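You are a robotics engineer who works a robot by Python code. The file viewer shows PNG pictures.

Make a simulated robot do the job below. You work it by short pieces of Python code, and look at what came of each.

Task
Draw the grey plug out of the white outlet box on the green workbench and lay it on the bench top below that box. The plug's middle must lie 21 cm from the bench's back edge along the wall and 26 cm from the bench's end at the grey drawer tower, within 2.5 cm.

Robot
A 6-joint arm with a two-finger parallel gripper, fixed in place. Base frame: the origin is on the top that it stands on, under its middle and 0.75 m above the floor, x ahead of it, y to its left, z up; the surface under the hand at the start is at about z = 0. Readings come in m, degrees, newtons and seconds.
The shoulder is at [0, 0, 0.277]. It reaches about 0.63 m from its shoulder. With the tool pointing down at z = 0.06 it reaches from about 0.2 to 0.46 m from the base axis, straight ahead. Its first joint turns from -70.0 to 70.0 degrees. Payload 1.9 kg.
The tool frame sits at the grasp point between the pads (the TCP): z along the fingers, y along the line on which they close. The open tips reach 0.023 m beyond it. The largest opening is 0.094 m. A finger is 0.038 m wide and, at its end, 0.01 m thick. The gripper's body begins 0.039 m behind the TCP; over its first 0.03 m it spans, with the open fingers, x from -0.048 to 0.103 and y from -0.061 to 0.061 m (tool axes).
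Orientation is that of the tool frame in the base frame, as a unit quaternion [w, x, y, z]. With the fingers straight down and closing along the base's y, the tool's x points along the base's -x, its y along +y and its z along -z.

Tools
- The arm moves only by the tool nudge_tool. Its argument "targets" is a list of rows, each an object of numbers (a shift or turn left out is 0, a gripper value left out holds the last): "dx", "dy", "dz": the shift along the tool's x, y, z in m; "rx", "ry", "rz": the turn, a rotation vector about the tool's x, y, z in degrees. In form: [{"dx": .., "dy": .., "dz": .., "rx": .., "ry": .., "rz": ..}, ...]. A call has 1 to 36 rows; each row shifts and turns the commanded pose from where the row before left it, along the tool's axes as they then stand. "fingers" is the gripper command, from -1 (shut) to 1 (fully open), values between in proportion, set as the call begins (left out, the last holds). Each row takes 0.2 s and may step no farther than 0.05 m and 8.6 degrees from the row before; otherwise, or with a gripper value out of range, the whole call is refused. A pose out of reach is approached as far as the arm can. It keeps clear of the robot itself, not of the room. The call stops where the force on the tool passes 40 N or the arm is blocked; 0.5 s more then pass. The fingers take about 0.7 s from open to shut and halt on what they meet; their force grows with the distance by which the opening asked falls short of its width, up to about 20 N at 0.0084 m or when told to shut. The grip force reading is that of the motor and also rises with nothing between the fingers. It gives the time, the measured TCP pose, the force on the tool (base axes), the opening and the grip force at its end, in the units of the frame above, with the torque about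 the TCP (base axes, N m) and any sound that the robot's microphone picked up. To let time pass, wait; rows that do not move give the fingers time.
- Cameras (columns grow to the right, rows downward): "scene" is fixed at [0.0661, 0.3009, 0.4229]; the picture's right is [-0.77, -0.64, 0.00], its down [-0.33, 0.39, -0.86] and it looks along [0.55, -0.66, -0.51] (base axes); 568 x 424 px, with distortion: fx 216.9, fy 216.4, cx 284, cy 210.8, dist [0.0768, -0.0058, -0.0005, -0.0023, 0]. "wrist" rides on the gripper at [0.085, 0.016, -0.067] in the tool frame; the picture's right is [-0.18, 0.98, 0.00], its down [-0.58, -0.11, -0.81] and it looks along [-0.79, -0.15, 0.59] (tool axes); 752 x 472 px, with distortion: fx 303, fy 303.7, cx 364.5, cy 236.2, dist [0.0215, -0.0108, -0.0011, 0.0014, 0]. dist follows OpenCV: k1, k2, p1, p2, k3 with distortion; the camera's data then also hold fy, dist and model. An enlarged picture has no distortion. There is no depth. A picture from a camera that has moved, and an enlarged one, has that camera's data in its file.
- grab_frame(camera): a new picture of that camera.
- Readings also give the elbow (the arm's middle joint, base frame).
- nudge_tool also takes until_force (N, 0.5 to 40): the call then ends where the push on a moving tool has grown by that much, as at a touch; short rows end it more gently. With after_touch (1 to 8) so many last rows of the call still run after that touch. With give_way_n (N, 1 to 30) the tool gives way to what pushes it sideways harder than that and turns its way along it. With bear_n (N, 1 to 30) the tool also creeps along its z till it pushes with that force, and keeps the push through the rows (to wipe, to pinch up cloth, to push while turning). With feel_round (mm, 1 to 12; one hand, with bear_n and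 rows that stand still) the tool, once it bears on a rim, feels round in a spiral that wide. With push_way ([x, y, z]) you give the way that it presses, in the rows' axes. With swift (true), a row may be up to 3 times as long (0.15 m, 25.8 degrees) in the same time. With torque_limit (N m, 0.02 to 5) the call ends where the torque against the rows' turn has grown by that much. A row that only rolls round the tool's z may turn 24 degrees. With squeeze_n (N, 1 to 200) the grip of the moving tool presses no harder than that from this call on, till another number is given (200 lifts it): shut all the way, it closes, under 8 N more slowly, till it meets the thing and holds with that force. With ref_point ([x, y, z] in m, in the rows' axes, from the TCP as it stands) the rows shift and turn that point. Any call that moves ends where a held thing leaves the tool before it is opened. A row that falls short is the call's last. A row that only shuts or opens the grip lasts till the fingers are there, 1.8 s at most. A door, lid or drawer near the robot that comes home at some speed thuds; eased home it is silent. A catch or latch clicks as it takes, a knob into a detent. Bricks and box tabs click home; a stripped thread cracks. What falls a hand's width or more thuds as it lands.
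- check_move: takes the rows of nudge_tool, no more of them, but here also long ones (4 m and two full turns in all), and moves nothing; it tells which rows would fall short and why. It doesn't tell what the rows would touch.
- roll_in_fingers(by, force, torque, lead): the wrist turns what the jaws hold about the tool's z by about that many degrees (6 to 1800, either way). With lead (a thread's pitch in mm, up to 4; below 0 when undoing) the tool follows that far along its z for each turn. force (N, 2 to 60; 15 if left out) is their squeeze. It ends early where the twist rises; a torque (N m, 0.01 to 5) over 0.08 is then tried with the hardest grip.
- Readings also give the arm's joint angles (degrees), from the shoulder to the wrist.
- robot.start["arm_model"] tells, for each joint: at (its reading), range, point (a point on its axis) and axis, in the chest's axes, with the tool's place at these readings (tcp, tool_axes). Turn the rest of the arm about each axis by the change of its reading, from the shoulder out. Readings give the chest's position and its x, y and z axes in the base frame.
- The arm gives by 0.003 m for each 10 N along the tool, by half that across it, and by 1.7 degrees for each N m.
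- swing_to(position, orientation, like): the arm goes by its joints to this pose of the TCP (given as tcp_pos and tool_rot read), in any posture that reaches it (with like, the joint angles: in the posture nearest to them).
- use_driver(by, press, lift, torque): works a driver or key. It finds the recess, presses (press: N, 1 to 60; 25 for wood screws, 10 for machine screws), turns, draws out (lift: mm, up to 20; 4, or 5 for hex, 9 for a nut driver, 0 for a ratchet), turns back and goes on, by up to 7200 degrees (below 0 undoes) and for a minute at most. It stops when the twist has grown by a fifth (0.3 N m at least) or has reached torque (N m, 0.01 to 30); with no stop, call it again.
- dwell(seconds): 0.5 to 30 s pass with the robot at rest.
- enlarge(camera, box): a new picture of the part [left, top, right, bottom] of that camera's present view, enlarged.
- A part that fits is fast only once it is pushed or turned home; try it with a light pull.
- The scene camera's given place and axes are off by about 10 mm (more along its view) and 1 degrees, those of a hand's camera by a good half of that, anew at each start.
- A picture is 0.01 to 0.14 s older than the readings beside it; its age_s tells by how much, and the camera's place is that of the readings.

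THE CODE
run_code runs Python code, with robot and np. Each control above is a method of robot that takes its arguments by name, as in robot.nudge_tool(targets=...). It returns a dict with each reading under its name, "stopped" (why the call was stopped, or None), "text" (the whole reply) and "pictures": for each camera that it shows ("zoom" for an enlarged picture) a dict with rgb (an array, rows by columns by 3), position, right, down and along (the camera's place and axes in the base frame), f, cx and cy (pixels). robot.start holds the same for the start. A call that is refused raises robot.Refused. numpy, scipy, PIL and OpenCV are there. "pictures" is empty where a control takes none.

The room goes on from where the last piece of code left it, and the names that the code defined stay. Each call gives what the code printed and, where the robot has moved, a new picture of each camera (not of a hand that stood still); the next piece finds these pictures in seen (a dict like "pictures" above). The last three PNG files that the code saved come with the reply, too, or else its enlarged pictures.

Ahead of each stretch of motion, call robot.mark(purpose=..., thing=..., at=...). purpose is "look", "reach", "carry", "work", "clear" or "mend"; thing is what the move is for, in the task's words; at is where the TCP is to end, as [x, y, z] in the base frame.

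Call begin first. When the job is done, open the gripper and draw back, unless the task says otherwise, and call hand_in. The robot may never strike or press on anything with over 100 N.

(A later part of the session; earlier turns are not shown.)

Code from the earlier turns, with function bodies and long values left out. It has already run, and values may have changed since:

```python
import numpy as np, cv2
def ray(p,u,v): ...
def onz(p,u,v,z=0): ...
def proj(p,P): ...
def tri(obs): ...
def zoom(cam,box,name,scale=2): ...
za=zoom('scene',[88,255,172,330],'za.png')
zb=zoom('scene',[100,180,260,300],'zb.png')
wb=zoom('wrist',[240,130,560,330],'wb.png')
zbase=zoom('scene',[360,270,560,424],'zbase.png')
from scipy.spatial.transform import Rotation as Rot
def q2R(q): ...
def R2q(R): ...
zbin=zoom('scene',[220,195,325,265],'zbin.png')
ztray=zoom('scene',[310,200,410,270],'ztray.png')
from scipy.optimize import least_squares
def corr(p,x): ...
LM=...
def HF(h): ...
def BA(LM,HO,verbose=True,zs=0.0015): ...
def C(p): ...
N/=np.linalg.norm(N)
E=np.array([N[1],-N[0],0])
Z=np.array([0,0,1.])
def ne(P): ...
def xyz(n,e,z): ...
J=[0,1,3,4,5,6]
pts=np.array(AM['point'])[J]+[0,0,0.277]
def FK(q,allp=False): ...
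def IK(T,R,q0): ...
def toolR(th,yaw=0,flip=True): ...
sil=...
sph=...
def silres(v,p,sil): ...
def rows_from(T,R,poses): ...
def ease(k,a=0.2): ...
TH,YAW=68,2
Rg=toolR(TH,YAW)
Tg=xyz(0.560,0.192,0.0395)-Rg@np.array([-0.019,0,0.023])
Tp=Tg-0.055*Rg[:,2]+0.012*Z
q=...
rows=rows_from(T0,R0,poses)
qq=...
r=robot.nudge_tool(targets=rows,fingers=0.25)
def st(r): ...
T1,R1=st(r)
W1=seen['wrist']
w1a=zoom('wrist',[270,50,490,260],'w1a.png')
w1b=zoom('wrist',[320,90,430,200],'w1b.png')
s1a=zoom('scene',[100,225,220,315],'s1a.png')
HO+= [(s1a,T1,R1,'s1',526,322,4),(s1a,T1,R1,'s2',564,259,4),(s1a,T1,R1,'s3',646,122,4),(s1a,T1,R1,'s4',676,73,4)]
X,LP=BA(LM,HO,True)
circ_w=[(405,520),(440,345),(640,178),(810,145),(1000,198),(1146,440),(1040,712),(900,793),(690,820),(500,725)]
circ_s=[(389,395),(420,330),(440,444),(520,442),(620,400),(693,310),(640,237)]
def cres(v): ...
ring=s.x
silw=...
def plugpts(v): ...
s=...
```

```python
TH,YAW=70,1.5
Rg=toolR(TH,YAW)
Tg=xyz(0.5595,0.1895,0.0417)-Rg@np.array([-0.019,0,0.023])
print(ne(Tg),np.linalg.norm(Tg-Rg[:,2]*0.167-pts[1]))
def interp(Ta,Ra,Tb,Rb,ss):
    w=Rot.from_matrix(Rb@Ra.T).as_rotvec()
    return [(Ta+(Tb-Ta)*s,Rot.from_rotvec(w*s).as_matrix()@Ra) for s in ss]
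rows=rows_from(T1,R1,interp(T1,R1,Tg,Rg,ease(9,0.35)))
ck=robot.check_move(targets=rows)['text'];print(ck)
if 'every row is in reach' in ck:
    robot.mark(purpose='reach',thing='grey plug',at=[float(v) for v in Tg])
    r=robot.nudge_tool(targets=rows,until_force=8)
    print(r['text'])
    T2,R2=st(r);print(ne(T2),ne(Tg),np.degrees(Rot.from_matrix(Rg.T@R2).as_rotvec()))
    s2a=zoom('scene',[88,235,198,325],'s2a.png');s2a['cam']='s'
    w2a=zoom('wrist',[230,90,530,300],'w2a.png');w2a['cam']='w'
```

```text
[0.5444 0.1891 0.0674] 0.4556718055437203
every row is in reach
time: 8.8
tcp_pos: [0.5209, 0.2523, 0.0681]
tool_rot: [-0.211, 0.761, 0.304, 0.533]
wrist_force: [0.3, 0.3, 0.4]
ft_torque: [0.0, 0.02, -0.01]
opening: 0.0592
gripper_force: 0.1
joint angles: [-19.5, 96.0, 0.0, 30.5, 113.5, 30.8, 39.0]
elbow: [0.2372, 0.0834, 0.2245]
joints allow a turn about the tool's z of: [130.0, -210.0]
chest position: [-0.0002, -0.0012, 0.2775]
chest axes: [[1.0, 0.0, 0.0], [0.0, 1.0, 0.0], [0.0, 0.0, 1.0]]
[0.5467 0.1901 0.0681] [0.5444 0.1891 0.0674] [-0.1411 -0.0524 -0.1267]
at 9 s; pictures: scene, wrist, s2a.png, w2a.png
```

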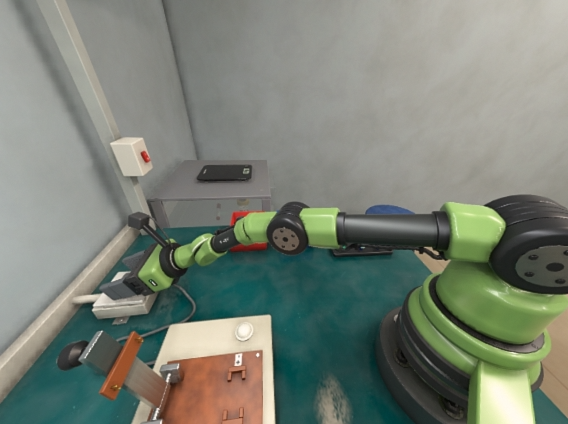

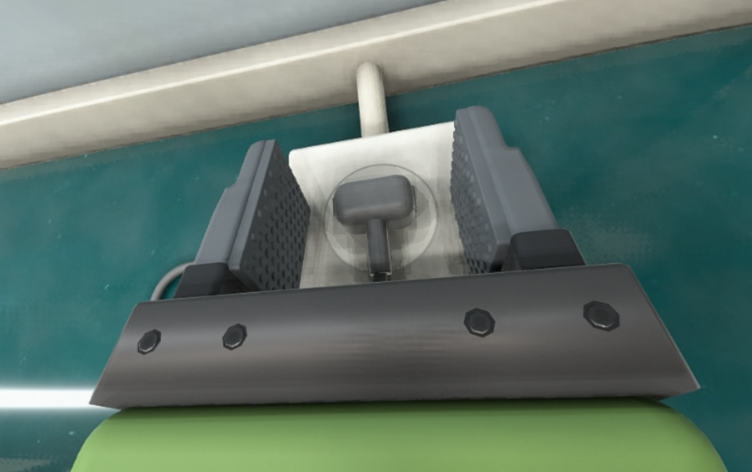

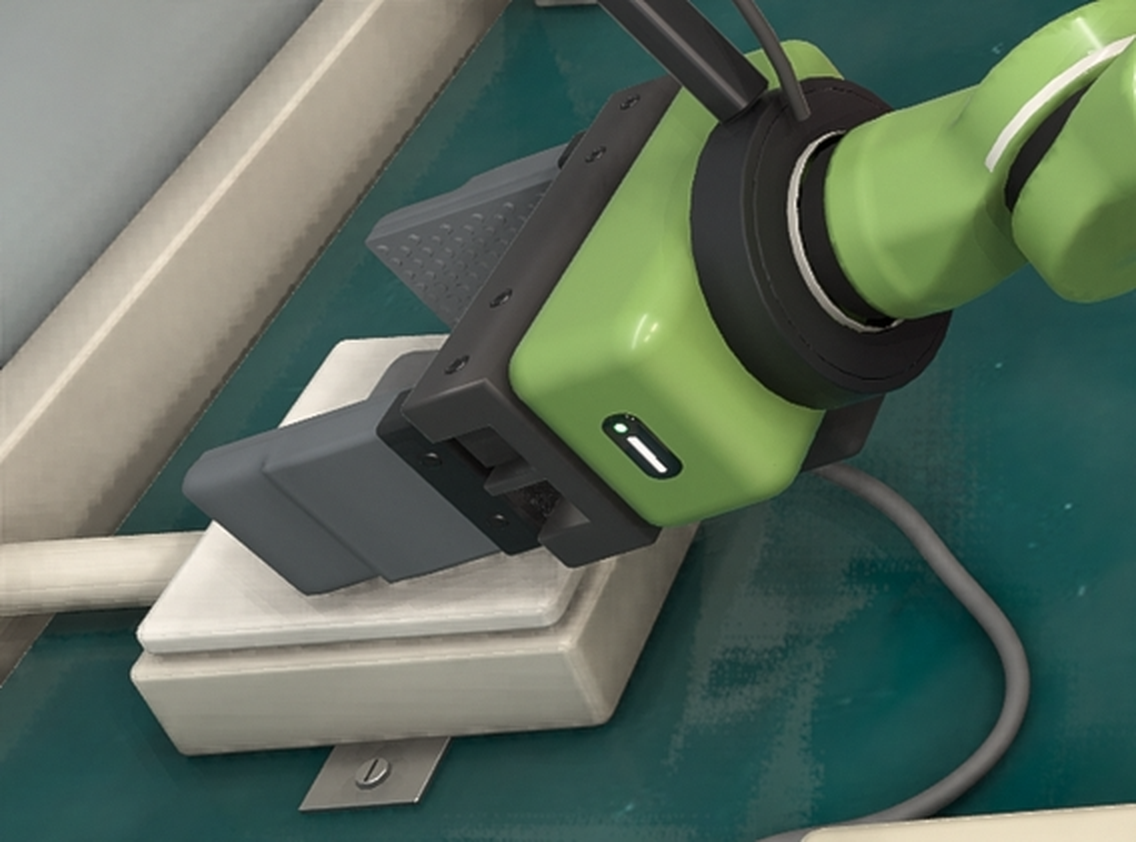

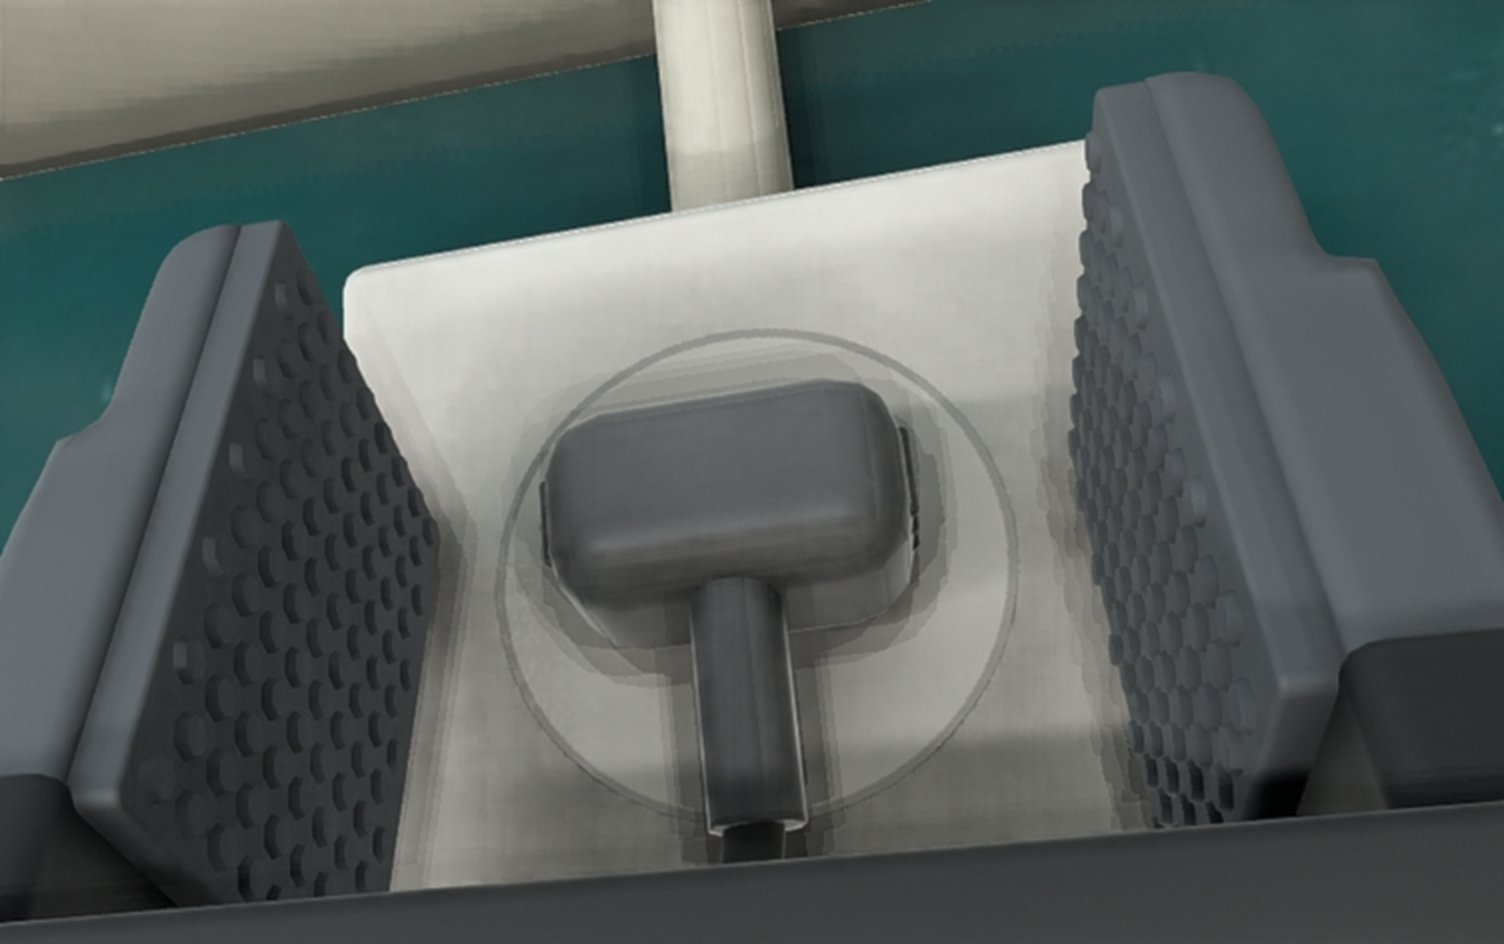

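```python
for (u,v) in [(542,483),(548,566),(905,428),(915,516)]:
    P=onz(C(w2a),u,v,0.0556);print(ne(P),R2.T@(P-T2))
print(proj(C(w2a),np.array([LP['rib1a'],LP['rib1b'],LP['sr']])))
H=HF(X[12:23])
print([proj(C(s2a),T2+R2@np.array(H[k]))[0] for k in ('s1','s2','s3','s4')])
print('corner',ne(T2+R2@np.array([-0.019,0,0.023])))
```

```text
[0.5592 0.1747 0.0556] [-0.0075 -0.0158  0.0157]
[0.5516 0.1749 0.0556] [-0.0102 -0.0155  0.0085]
[0.5594 0.2058 0.0556] [-0.0073  0.0153  0.0167]
[0.5515 0.2056 0.0556] [-0.01    0.0153  0.0093]
[[536.1971 498.37  ]
 [540.8055 582.7834]
 [750.1808 850.7423]]
[array([445.5263, 363.3225]), array([490.245 , 296.5482]), array([586.2996, 153.1186]), array([621.616 , 100.3838])]
corner [0.5617 0.1906 0.0424]
at 9 s; pictures: none, as the robot has not moved
```

```python
robot.mark(purpose='reach',thing='grey plug',at=[float(v) for v in T2])
r=robot.nudge_tool(targets=[{}],fingers=-1)
print(r['text'])
T3,R3=st(r)
if 0.024<r['opening']<0.034:
    robot.mark(purpose='work',thing='grey plug',at=[float(v) for v in T3+0.034*Z])
    rows=rows_from(T3,R3,interp(T3,R3,T3+0.034*Z,R3,ease(10,0.3)))
    r=robot.nudge_tool(targets=rows)
    print(r['text'])
    T4,R4=st(r);print(ne(T3),ne(T4),np.degrees(Rot.from_matrix(R3.T@R4).as_rotvec()))
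s3a=zoom('scene',[88,225,198,315],'s3a.png');s3a['cam']='s'
w3a=zoom('wrist',[230,90,530,300],'w3a.png');w3a['cam']='w'
```

```text
time: 9.6
tcp_pos: [0.5206, 0.2526, 0.0679]
tool_rot: [-0.212, 0.761, 0.304, 0.532]
wrist_force: [-1.7, -0.2, 1.2]
mean force: [-0.53, 0.06, 0.43]
ft_torque: [-0.09, 0.04, 0.01]
opening: 0.0303
gripper_force: 19.7
joint angles: [-19.5, 96.0, 0.0, 30.5, 113.4, 30.9, 39.2]
elbow: [0.2384, 0.0863, 0.23]
joints allow a turn about the tool's z of: [130.0, -210.0]
chest position: [-0.0002, -0.0012, 0.2775]
chest axes: [[1.0, 0.0, 0.0], [0.0, 1.0, 0.0], [0.0, 0.0, 1.0]]
time: 12.2
tcp_pos: [0.5195, 0.2506, 0.1015]
tool_rot: [-0.212, 0.761, 0.304, 0.532]
wrist_force: [0.1, 0.1, 0.4]
ft_torque: [-0.05, 0.01, -0.04]
opening: 0.0302
gripper_force: 19.5
joint angles: [-19.4, 86.3, 0.0, 43.3, 117.8, 32.9, 33.0]
elbow: [0.2417, 0.0853, 0.2725]
joints allow a turn about the tool's z of: [140.0, -200.0]
chest position: [-0.0002, -0.0012, 0.2775]
chest axes: [[1.0, 0.0, 0.0], [0.0, 1.0, 0.0], [0.0, 0.0, 1.0]]
heard: pop
[0.5467 0.1897 0.0679] [0.5445 0.1904 0.1015] [0. 0. 0.]
at 12 s; pictures: scene, wrist, s3a.png, w3a.png
```

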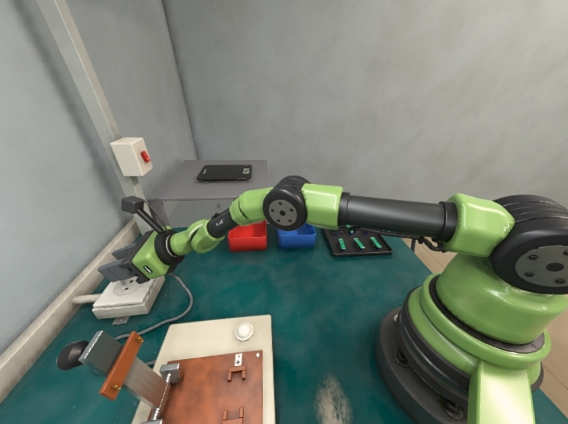

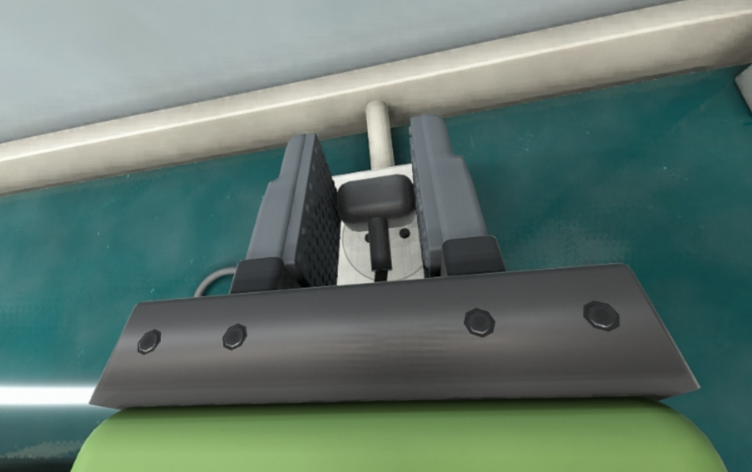

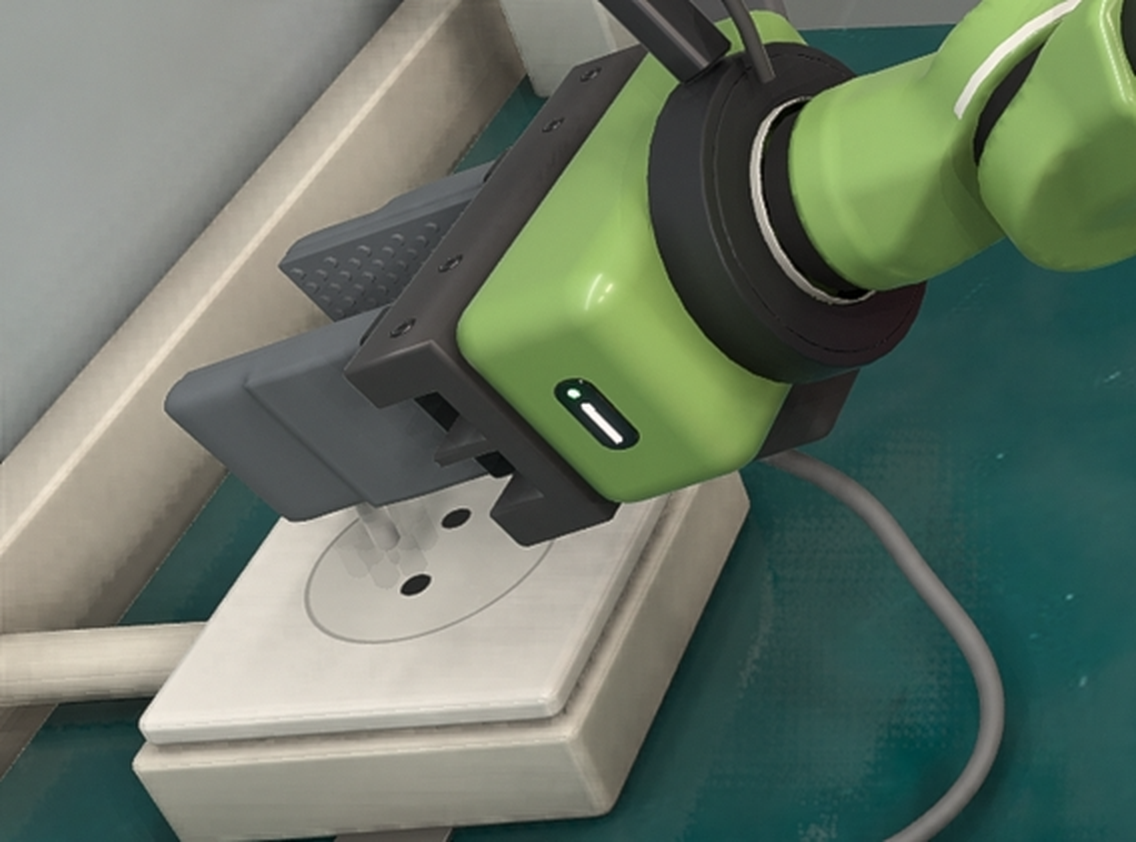

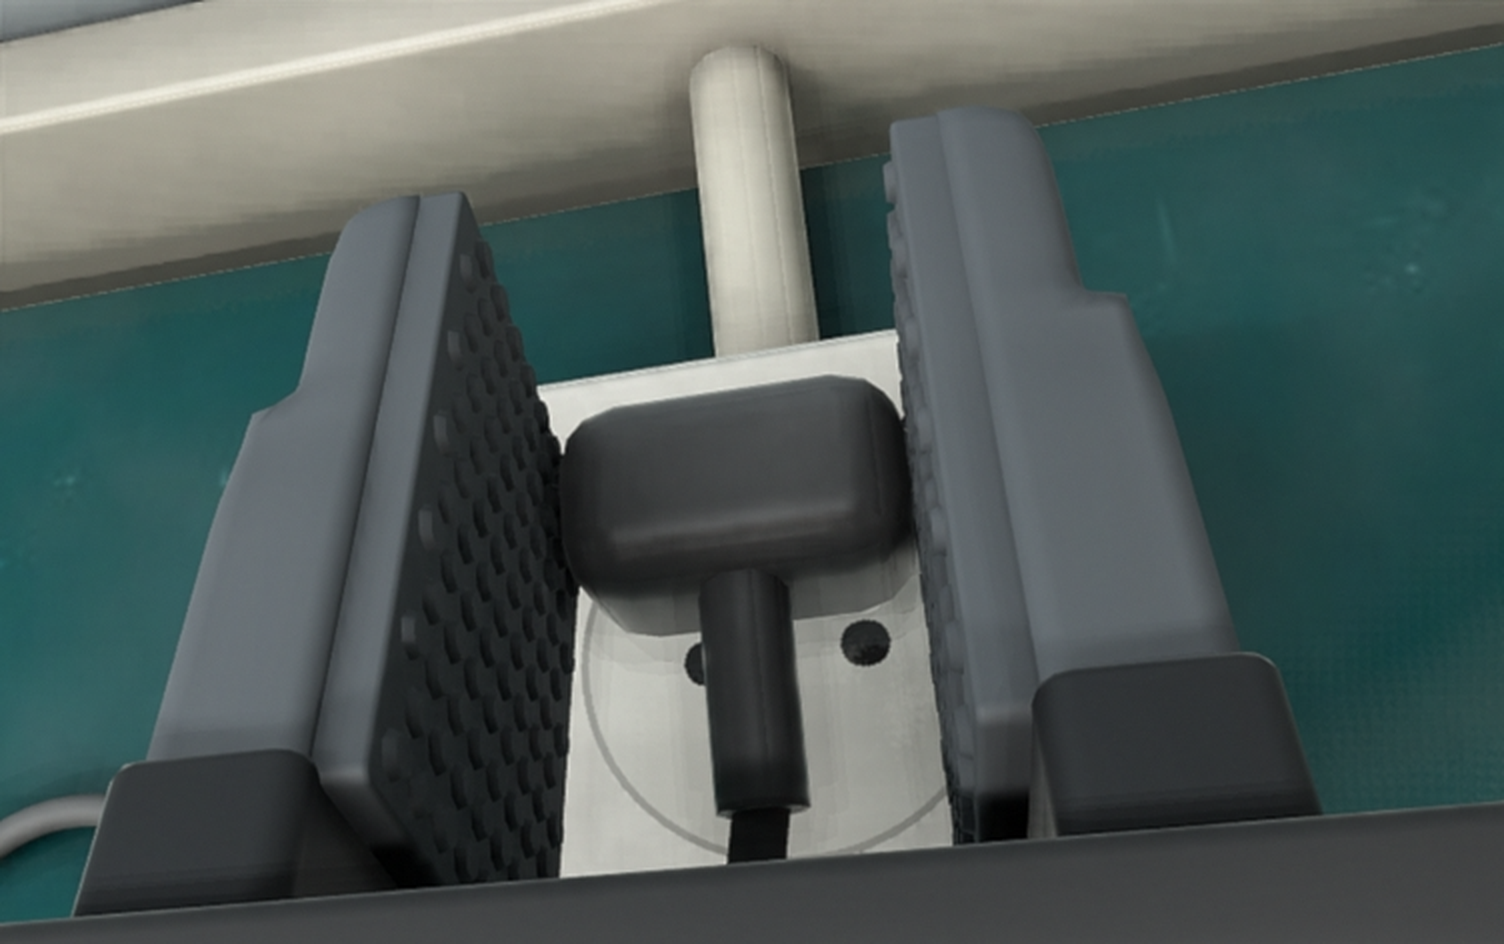

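```python
def onplane(p,u,v,nrm,d):
    o,r_=ray(p,u,v);return o+r_*(d-o@nrm)/(r_@nrm)
print('pin tip',ne(onplane(C(s3a),392,546,E,0.1808)),'holes',ne([onz(C(s3a),u,v,0.0384) for u,v in [(416,584),(456,518)]]))
print('end',np.array([onz(C(p),u,v) for p,u,v in [(zb,395,339),(zb,600,331),(zb,885,320),(zbin,550,351),(ztray,30,270),(ztray,845,237),(wb,100,202),(wb,585,417),(wb,810,518),(wb,1008,602)]])@E)
print('front',ne([onz(C(ztray),847,237),onz(C(zbase),435,2),onz(C(zbase),1135,790)]))
print('post',ne([onz(C(zb),u,v) for u,v in [(366,382),(391,343),(297,385)]]))
top=onplane(C(za),150,150,N,0.6475);print('strip top front',ne(top),'wall',ne(onz(C(za),110,125,top[2])))
W3=seen['wrist'];W3['cam']='w'
w3b=zoom('wrist',[500,0,752,160],'w3b.png');w3b['cam']='w'
pc=R3.T@(xyz(0.5548,0.1897,0.050)-T3);print('plug centre in tool',pc)
ptip=R3.T@(xyz(0.5548,0.1897,0.0195)-T3);print(ptip)
q=np.array(r['joint angles'])[J]
for th in (10,12,14,16,18):
  for yaw in (1.5,10,20):
    R=toolR(th,yaw);T=xyz(0.443,0.188,0.02)-R@pc
    print(th,yaw,ne(T),round(np.linalg.norm(T-R[:,2]*0.167-pts[1]),4),'pin z',round((T+R@ptip)[2],4),'finger z',round((T+R@[-0.019,0,0.023])[2],4))
```

```text
pin tip [0.5557 0.1808 0.0508] holes [[0.5546 0.1807 0.0384]
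 [0.5547 0.1996 0.0384]]
end [0.4477 0.4478 0.4478 0.4486 0.4486 0.4496 0.4485 0.4481 0.4484 0.4463]
front [[-0.1482  0.4495  0.    ]
 [-0.1489  0.2227  0.    ]
 [-0.1522 -0.067   0.    ]]
post [[0.6102 0.4152 0.    ]
 [0.6107 0.4446 0.    ]
 [0.6391 0.4151 0.    ]]
strip top front [0.6475 0.2361 0.0473] wall [0.6595 0.2439 0.0473]
plug centre in tool [-0.014  -0.0003  0.0138]
[-0.0427 -0.0003  0.0243]
10 1.5 [0.4544 0.1885 0.036 ] 0.4713 pin z 0.0047 finger z 0.0101
10 10 [0.4542 0.1902 0.036 ] 0.4704 pin z 0.0047 finger z 0.0101
10 20 [0.4536 0.1921 0.036 ] 0.47 pin z 0.0047 finger z 0.0101
12 1.5 [0.4538 0.1885 0.0364] 0.4656 pin z 0.0038 finger z 0.01
12 10 [0.4536 0.1901 0.0364] 0.4645 pin z 0.0038 finger z 0.01
12 20 [0.4531 0.1919 0.0364] 0.4639 pin z 0.0038 finger z 0.01
14 1.5 [0.4532 0.1885 0.0368] 0.4601 pin z 0.0029 finger z 0.0099
14 10 [0.4531 0.19   0.0368] 0.4587 pin z 0.0029 finger z 0.0099
14 20 [0.4526 0.1917 0.0368] 0.4579 pin z 0.0029 finger z 0.0099
16 1.5 [0.4527 0.1885 0.0371] 0.4547 pin z 0.002 finger z 0.0098
16 10 [0.4525 0.1899 0.0371] 0.4529 pin z 0.002 finger z 0.0098
16 20 [0.452  0.1915 0.0371] 0.452 pin z 0.002 finger z 0.0098
18 1.5 [0.4521 0.1885 0.0374] 0.4493 pin z 0.0012 finger z 0.0097
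18 10 [0.4519 0.1898 0.0374] 0.4473 pin z 0.0012 finger z 0.0097
18 20 [0.4514 0.1913 0.0374] 0.4461 pin z 0.0012 finger z 0.0097
at 12 s; pictures: w3b.png
```

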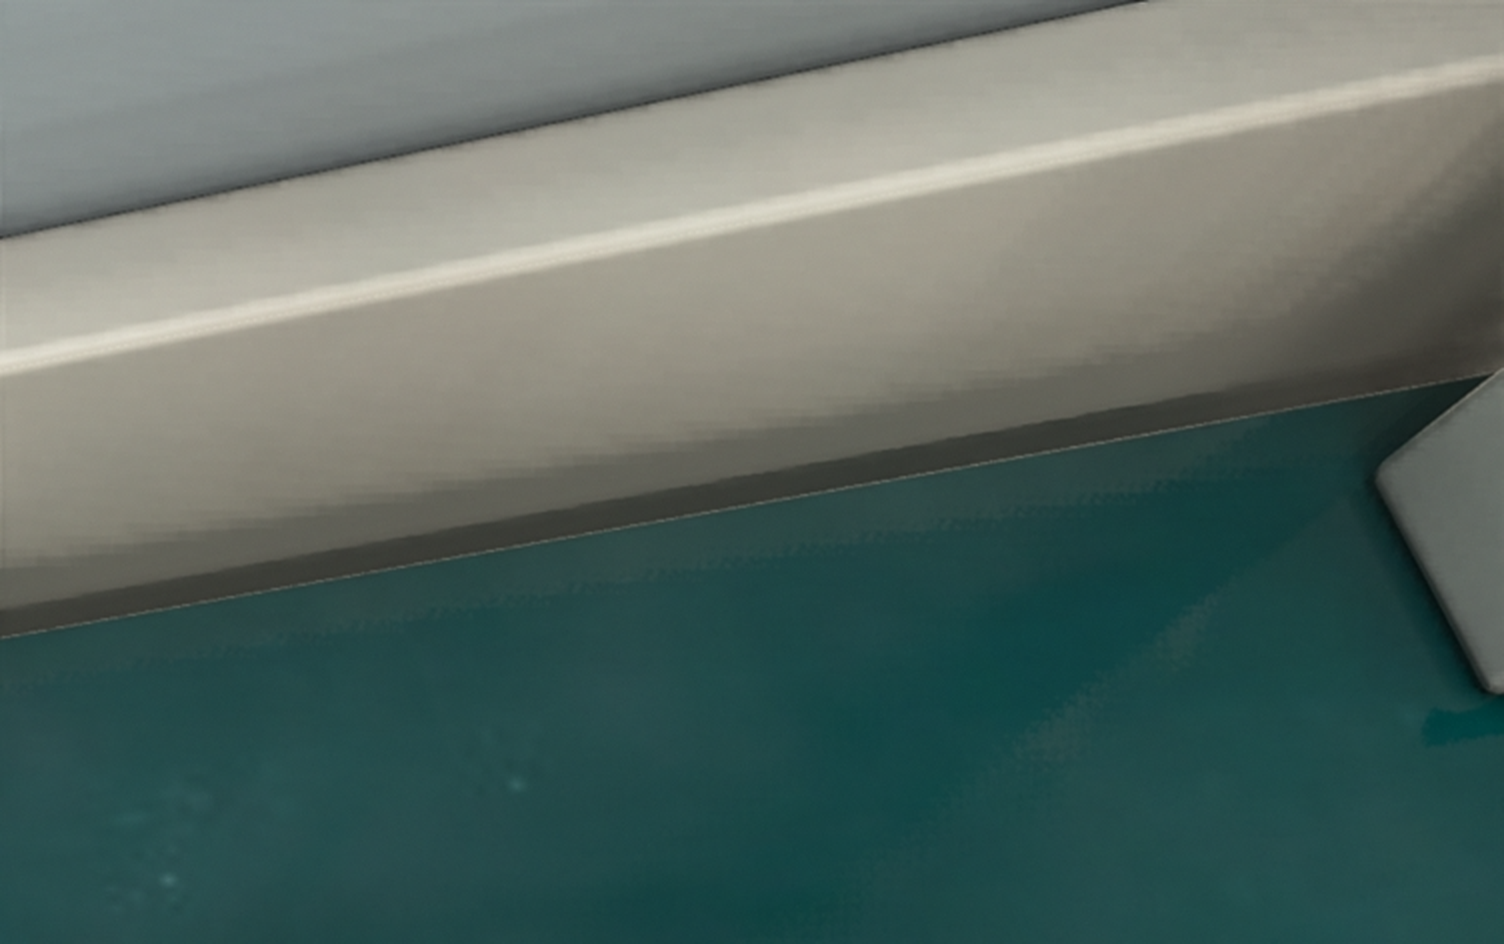

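```python
ptip=R3.T@(xyz(0.5548,0.1897,0.018)-T3)
Rl=toolR(14.5,1.5)
P0=T4+R4@pc;P2=xyz(0.439,0.188,0.040);P1=xyz(0.452,0.189,0.092)
w=Rot.from_matrix(Rl@R4.T).as_rotvec()
poses=[]
for s in ease(14,0.3):
    R=Rot.from_rotvec(w*s).as_matrix()@R4
    P=(1-s)**2*P0+2*s*(1-s)*P1+s*s*P2
    poses.append((P-R@pc,R))
qq=q.copy()
for T,R in poses:
    qq,e=IK(T,R,qq);print(ne(T+R@ptip),ne(T+R@[-0.019,0,0.023]),np.round(qq,1),round(e,2))
rows=rows_from(T4,R4,poses)
Tl=poses[-1][0]
ck=robot.check_move(targets=rows+rows_from(Tl,Rl,[(Tl-0.026*Z,Rl)]))['text'];print(ck)
if 'every row is in reach' in ck:
    robot.mark(purpose='carry',thing='grey plug',at=[float(v) for v in Tl-0.021*Z])
    r=robot.nudge_tool(targets=rows)
    print(r['text'])
    T5,R5=st(r);print(ne(T5),ne(T5+R5@pc),ne(T5+R5@ptip))
    s5a=zoom('scene',[120,245,240,345],'s5a.png');s5a['cam']='s'
    w5a=zoom('wrist',[230,90,530,300],'w5a.png');w5a['cam']='w'
```

```text
[0.5487 0.1903 0.0519] [0.556  0.1907 0.0759] [-19.2  85.   45.6 117.9  32.9  32.5] 0.0
[0.5378 0.1901 0.0525] [0.5462 0.1906 0.0762] [-18.9  81.7  51.2 117.4  32.4  32.2] 0.0
[0.5221 0.1899 0.0531] [0.5322 0.1904 0.0761] [-18.5  77.8  57.4 114.9  30.5  34.3] 0.0
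[0.5045 0.1896 0.0531] [0.5165 0.1901 0.0751] [-18.1  74.2  62.3 109.6  27.5  39.9] 0.0
[0.4878 0.1893 0.0523] [0.5017 0.1899 0.0733] [-17.9  71.5  65.4 100.6  24.2  49.6] 0.0
[0.4727 0.189  0.0508] [0.4883 0.1896 0.0705] [-17.8  69.7  66.8  86.9  21.5  63.9] 0.0
[0.459  0.1887 0.0486] [0.4764 0.1894 0.0667] [-17.8  68.7  66.8  68.3  20.4  82.5] 0.0
[0.447  0.1884 0.0455] [0.4659 0.1892 0.0621] [-18.   68.6  65.5  47.8  21.8 101.9] 0.0
[0.4365 0.1881 0.0417] [0.4568 0.1889 0.0565] [-18.4  69.3  62.7  29.8  25.9 117.5] 0.0
[0.4276 0.1879 0.037 ] [0.4491 0.1887 0.05  ] [-18.8  71.   58.5  15.9  32.1 127.9] 0.0
[0.4206 0.1876 0.0317] [0.4431 0.1885 0.0429] [-19.3  73.7  52.5   5.6  39.9 133.9] 0.0
[0.4159 0.1875 0.0267] [0.4392 0.1883 0.0362] [-19.8  77.   45.6  -1.6  48.  136.5] 0.0
[0.4134 0.1873 0.0231] [0.4371 0.1882 0.0315] [-20.2  80.   39.4  -6.1  54.4 137.2] 0.0
[0.4127 0.1873 0.0218] [0.4365 0.1882 0.0298] [-20.3  81.3  36.8  -7.7  57.  137.3] 0.0
every row is in reach
time: 15.5
tcp_pos: [0.4497, 0.1851, 0.0568]
tool_rot: [-0.049, 0.921, 0.368, 0.12]
wrist_force: [-0.1, 0.0, 0.0]
ft_torque: [0.0, -0.01, -0.01]
opening: 0.0302
gripper_force: 19.9
joint angles: [-20.4, 81.1, 0.0, 37.2, -7.3, 56.5, 137.4]
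elbow: [0.2428, 0.095, 0.2915]
joints allow a turn about the tool's z of: [30.0, -310.0]
chest position: [-0.0002, -0.0012, 0.2775]
chest axes: [[1.0, 0.0, 0.0], [0.0, 1.0, 0.0], [0.0, 0.0, 1.0]]
[0.4488 0.1873 0.0568] [0.4388 0.1867 0.0399] [0.4126 0.186  0.0215]
at 15 s; pictures: scene, wrist, s5a.png, w5a.png
```

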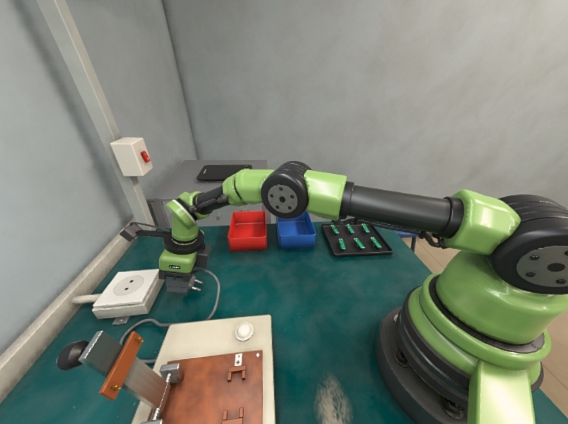

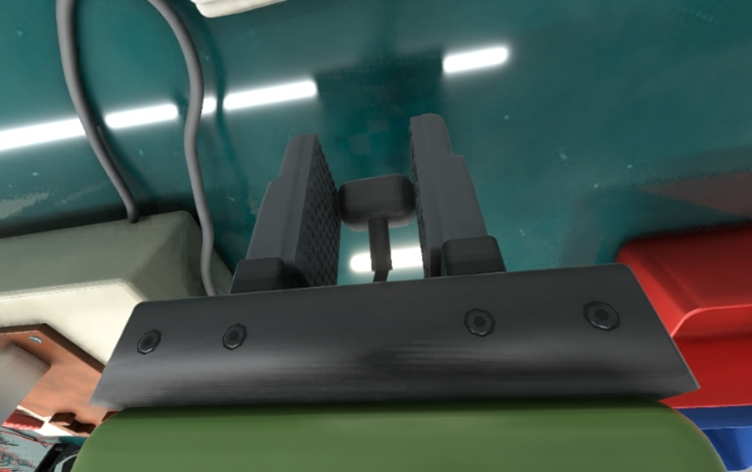

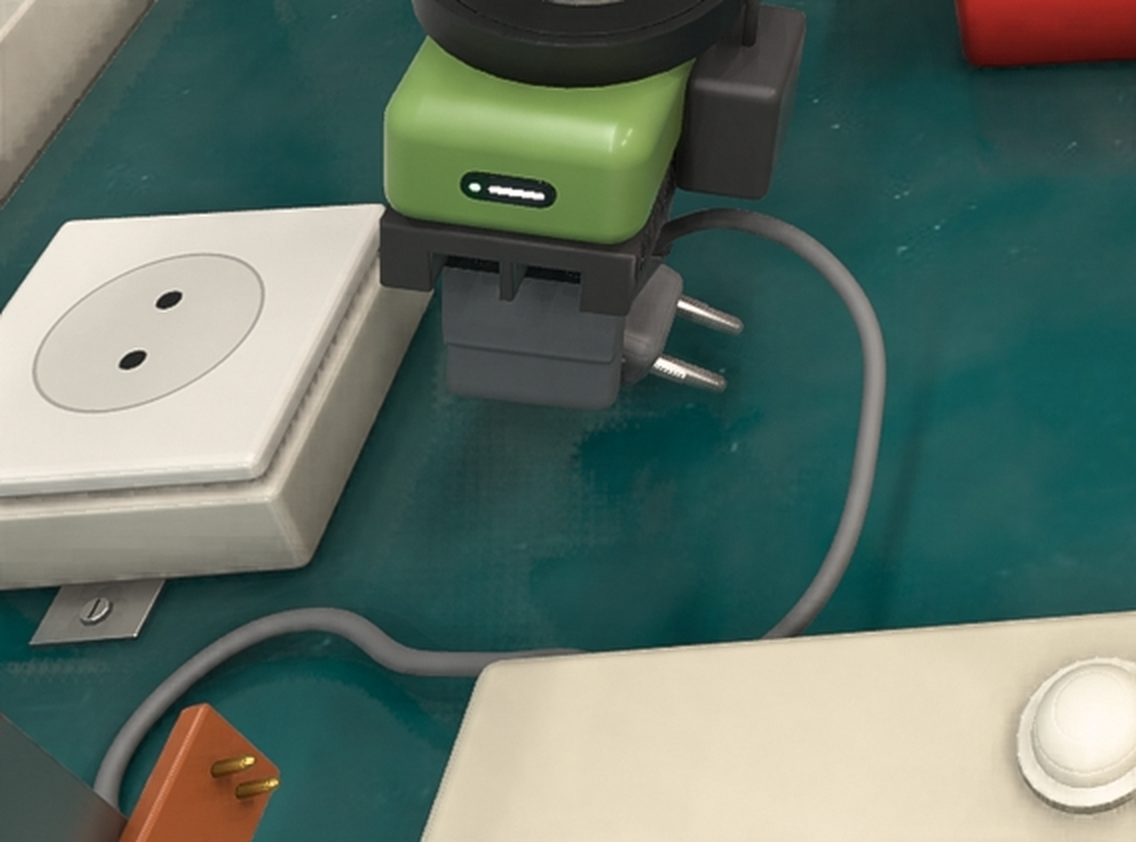

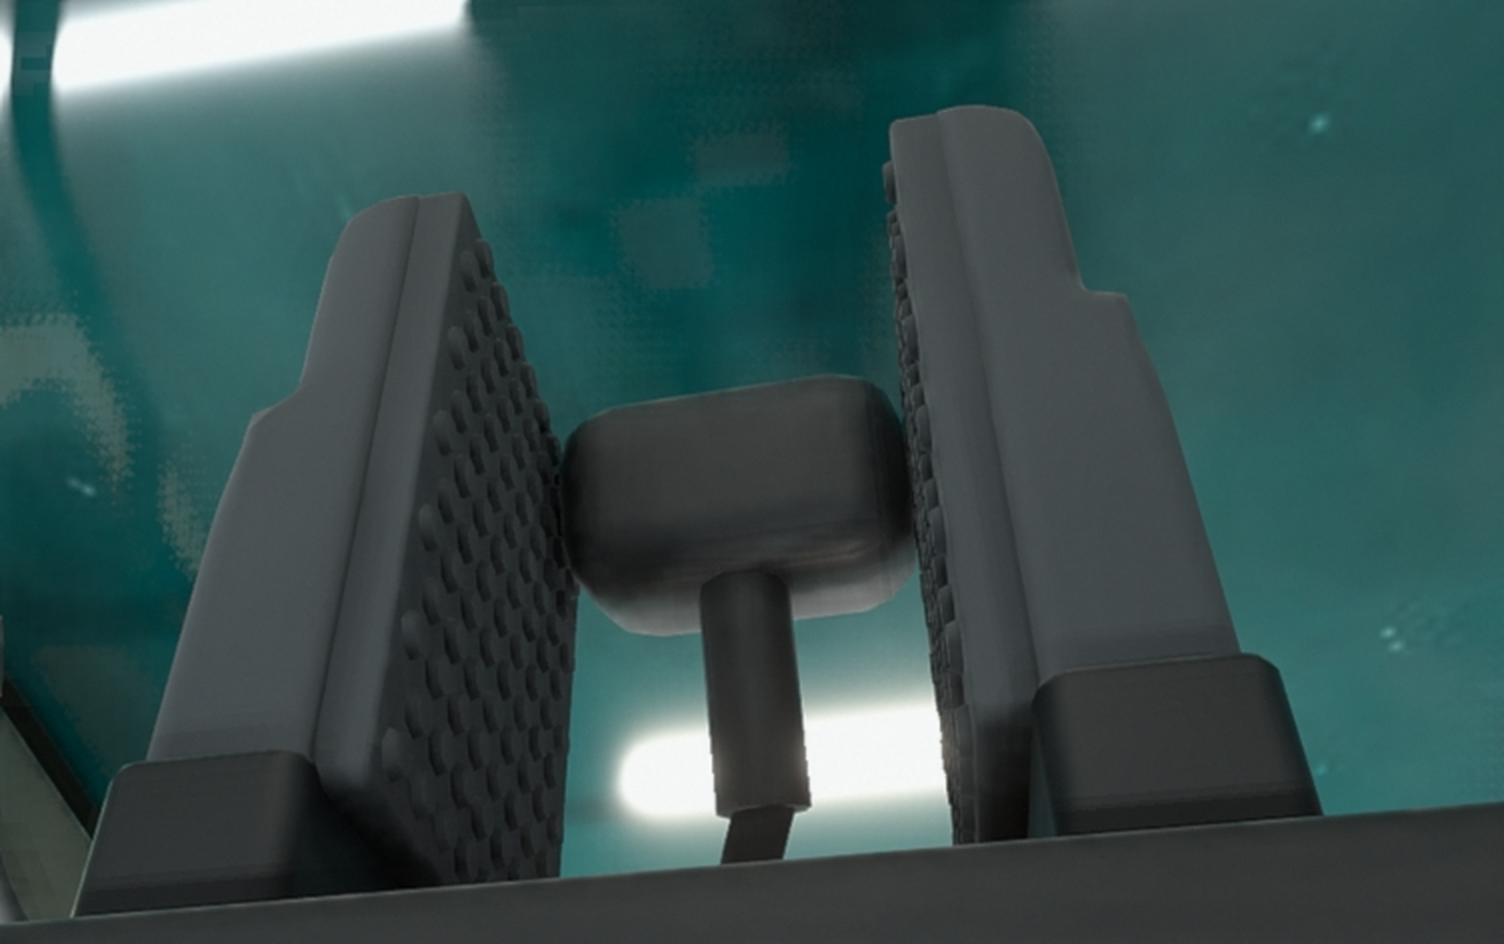

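```python
Td=T5+xyz(0.0,0.001,-0.027)
rows=rows_from(T5,R5,interp(T5,R5,Td,R5,np.cumsum([4,4,4,3,3,2,2,2,1.5,1.5])/27))
robot.mark(purpose='carry',thing='grey plug',at=[float(v) for v in Td])
r=robot.nudge_tool(targets=rows,until_force=4)
print(r['text'])
T6,R6=st(r);print(ne(T6),ne(T6+R6@pc),ne(T6+R6@ptip),ne(T6+R6@[-0.019,0,0.023]))
s6a=zoom('scene',[140,255,235,330],'s6a.png');s6a['cam']='s'
w6a=zoom('wrist',[230,90,530,300],'w6a.png');w6a['cam']='w'
```

```text
time: 17.3
tcp_pos: [0.4506, 0.1854, 0.0398]
tool_rot: [-0.049, 0.921, 0.368, 0.12]
wrist_force: [-0.3, 1.0, 0.6]
ft_torque: [-0.03, 0.01, -0.03]
opening: 0.0302
gripper_force: 19.6
joint angles: [-20.2, 84.9, 0.0, 33.3, -7.3, 56.6, 137.2]
elbow: [0.2422, 0.0882, 0.2767]
joints allow a turn about the tool's z of: [30.0, -310.0]
chest position: [-0.0002, -0.0012, 0.2775]
chest axes: [[1.0, 0.0, 0.0], [0.0, 1.0, 0.0], [0.0, 0.0, 1.0]]
stopped in row 7: the force on the tool changed by as much as was asked; the commanded pose now lies on the row's line, as far along as the tool got
[0.4496 0.1877 0.0398] [0.4397 0.1872 0.0229] [0.4135 0.1864 0.0045] [0.4372 0.1873 0.0127]
at 17 s; pictures: scene, wrist, s6a.png, w6a.png
```

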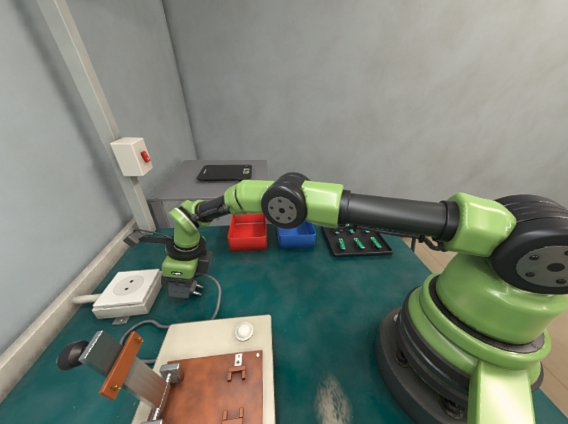

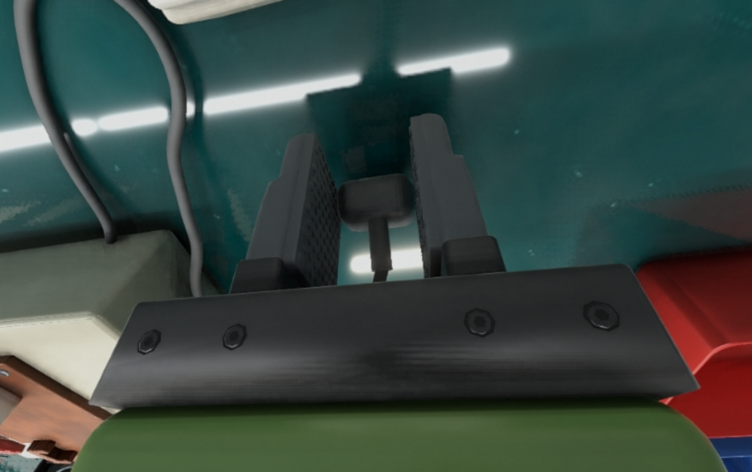

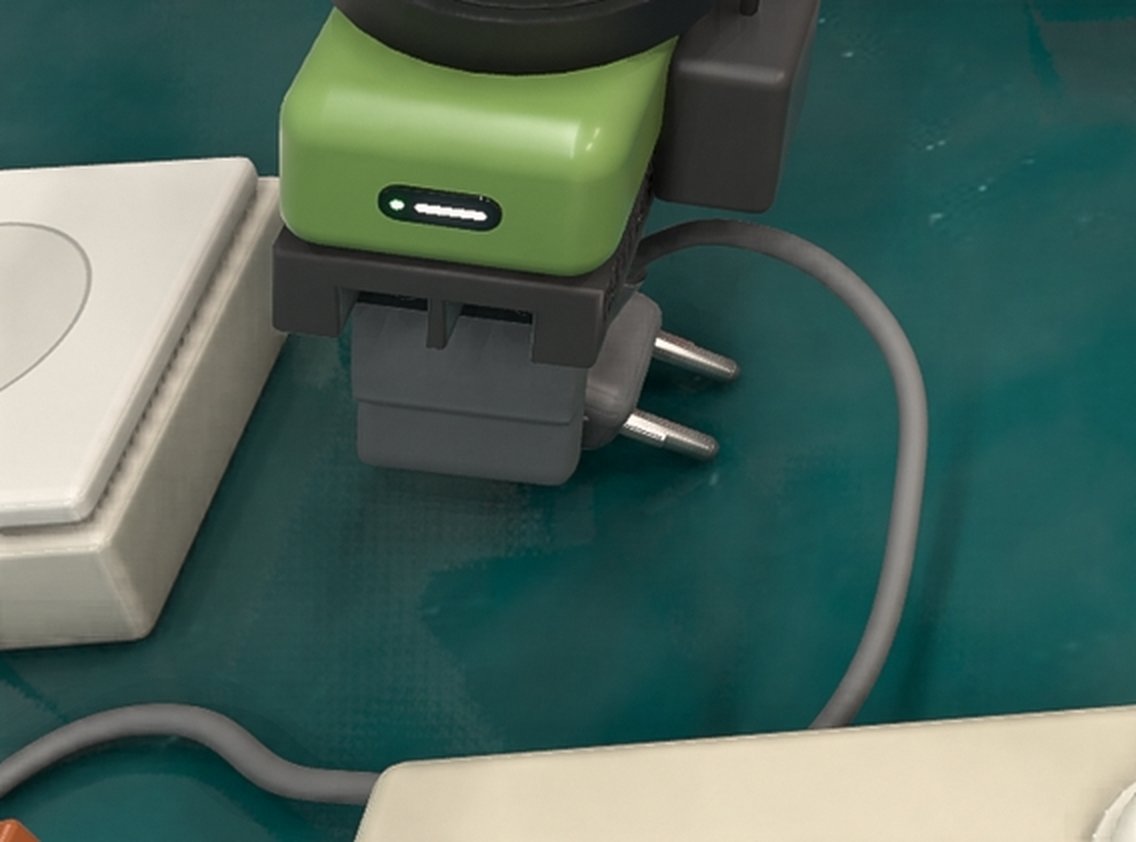

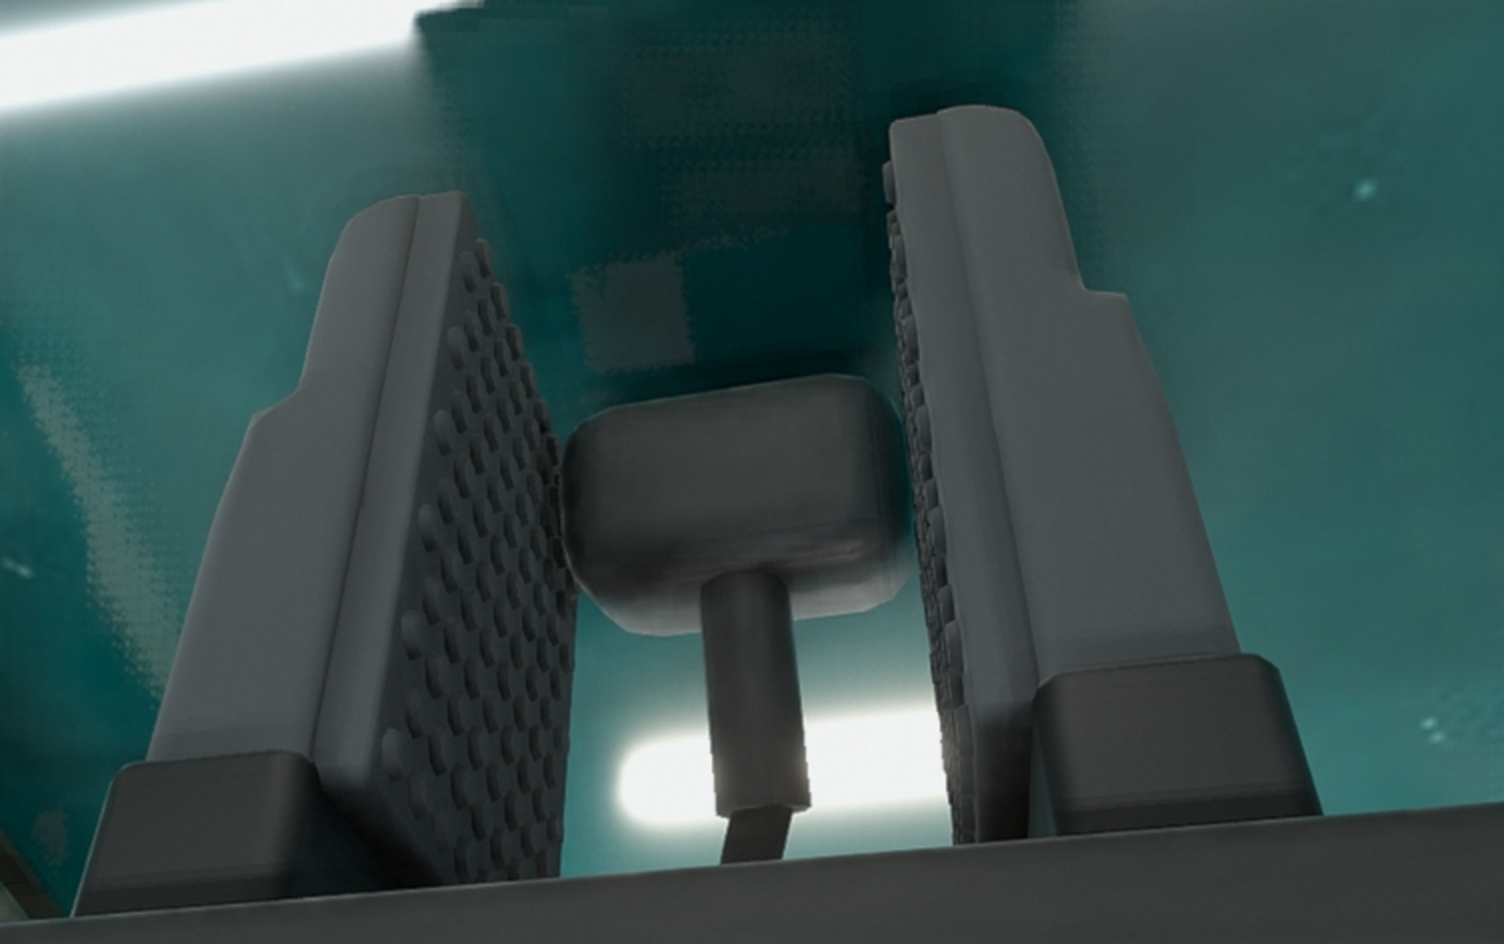

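```python
robot.mark(purpose='clear',thing='grey plug',at=[float(v) for v in T6])
r=robot.nudge_tool(targets=[{},{},{}],fingers=0.3)
print(r['text'])
T7,R7=st(r)
s7a=zoom('scene',[140,255,235,330],'s7a.png');s7a['cam']='s'
w7a=zoom('wrist',[230,60,530,300],'w7a.png');w7a['cam']='w'
```

```text
time: 18.3
tcp_pos: [0.4506, 0.1853, 0.0398]
tool_rot: [-0.049, 0.921, 0.368, 0.12]
wrist_force: [0.2, 0.3, -0.2]
mean force: [-0.17, -0.04, 0.13]
ft_torque: [-0.01, 0.03, -0.01]
opening: 0.0612
gripper_force: 0.2
joint angles: [-20.2, 84.9, 0.0, 33.3, -7.3, 56.6, 137.2]
elbow: [0.2436, 0.0894, 0.2772]
joints allow a turn about the tool's z of: [30.0, -310.0]
chest position: [-0.0002, -0.0012, 0.2775]
chest axes: [[1.0, 0.0, 0.0], [0.0, 1.0, 0.0], [0.0, 0.0, 1.0]]
at 18 s; pictures: scene, wrist, s7a.png, w7a.png
```

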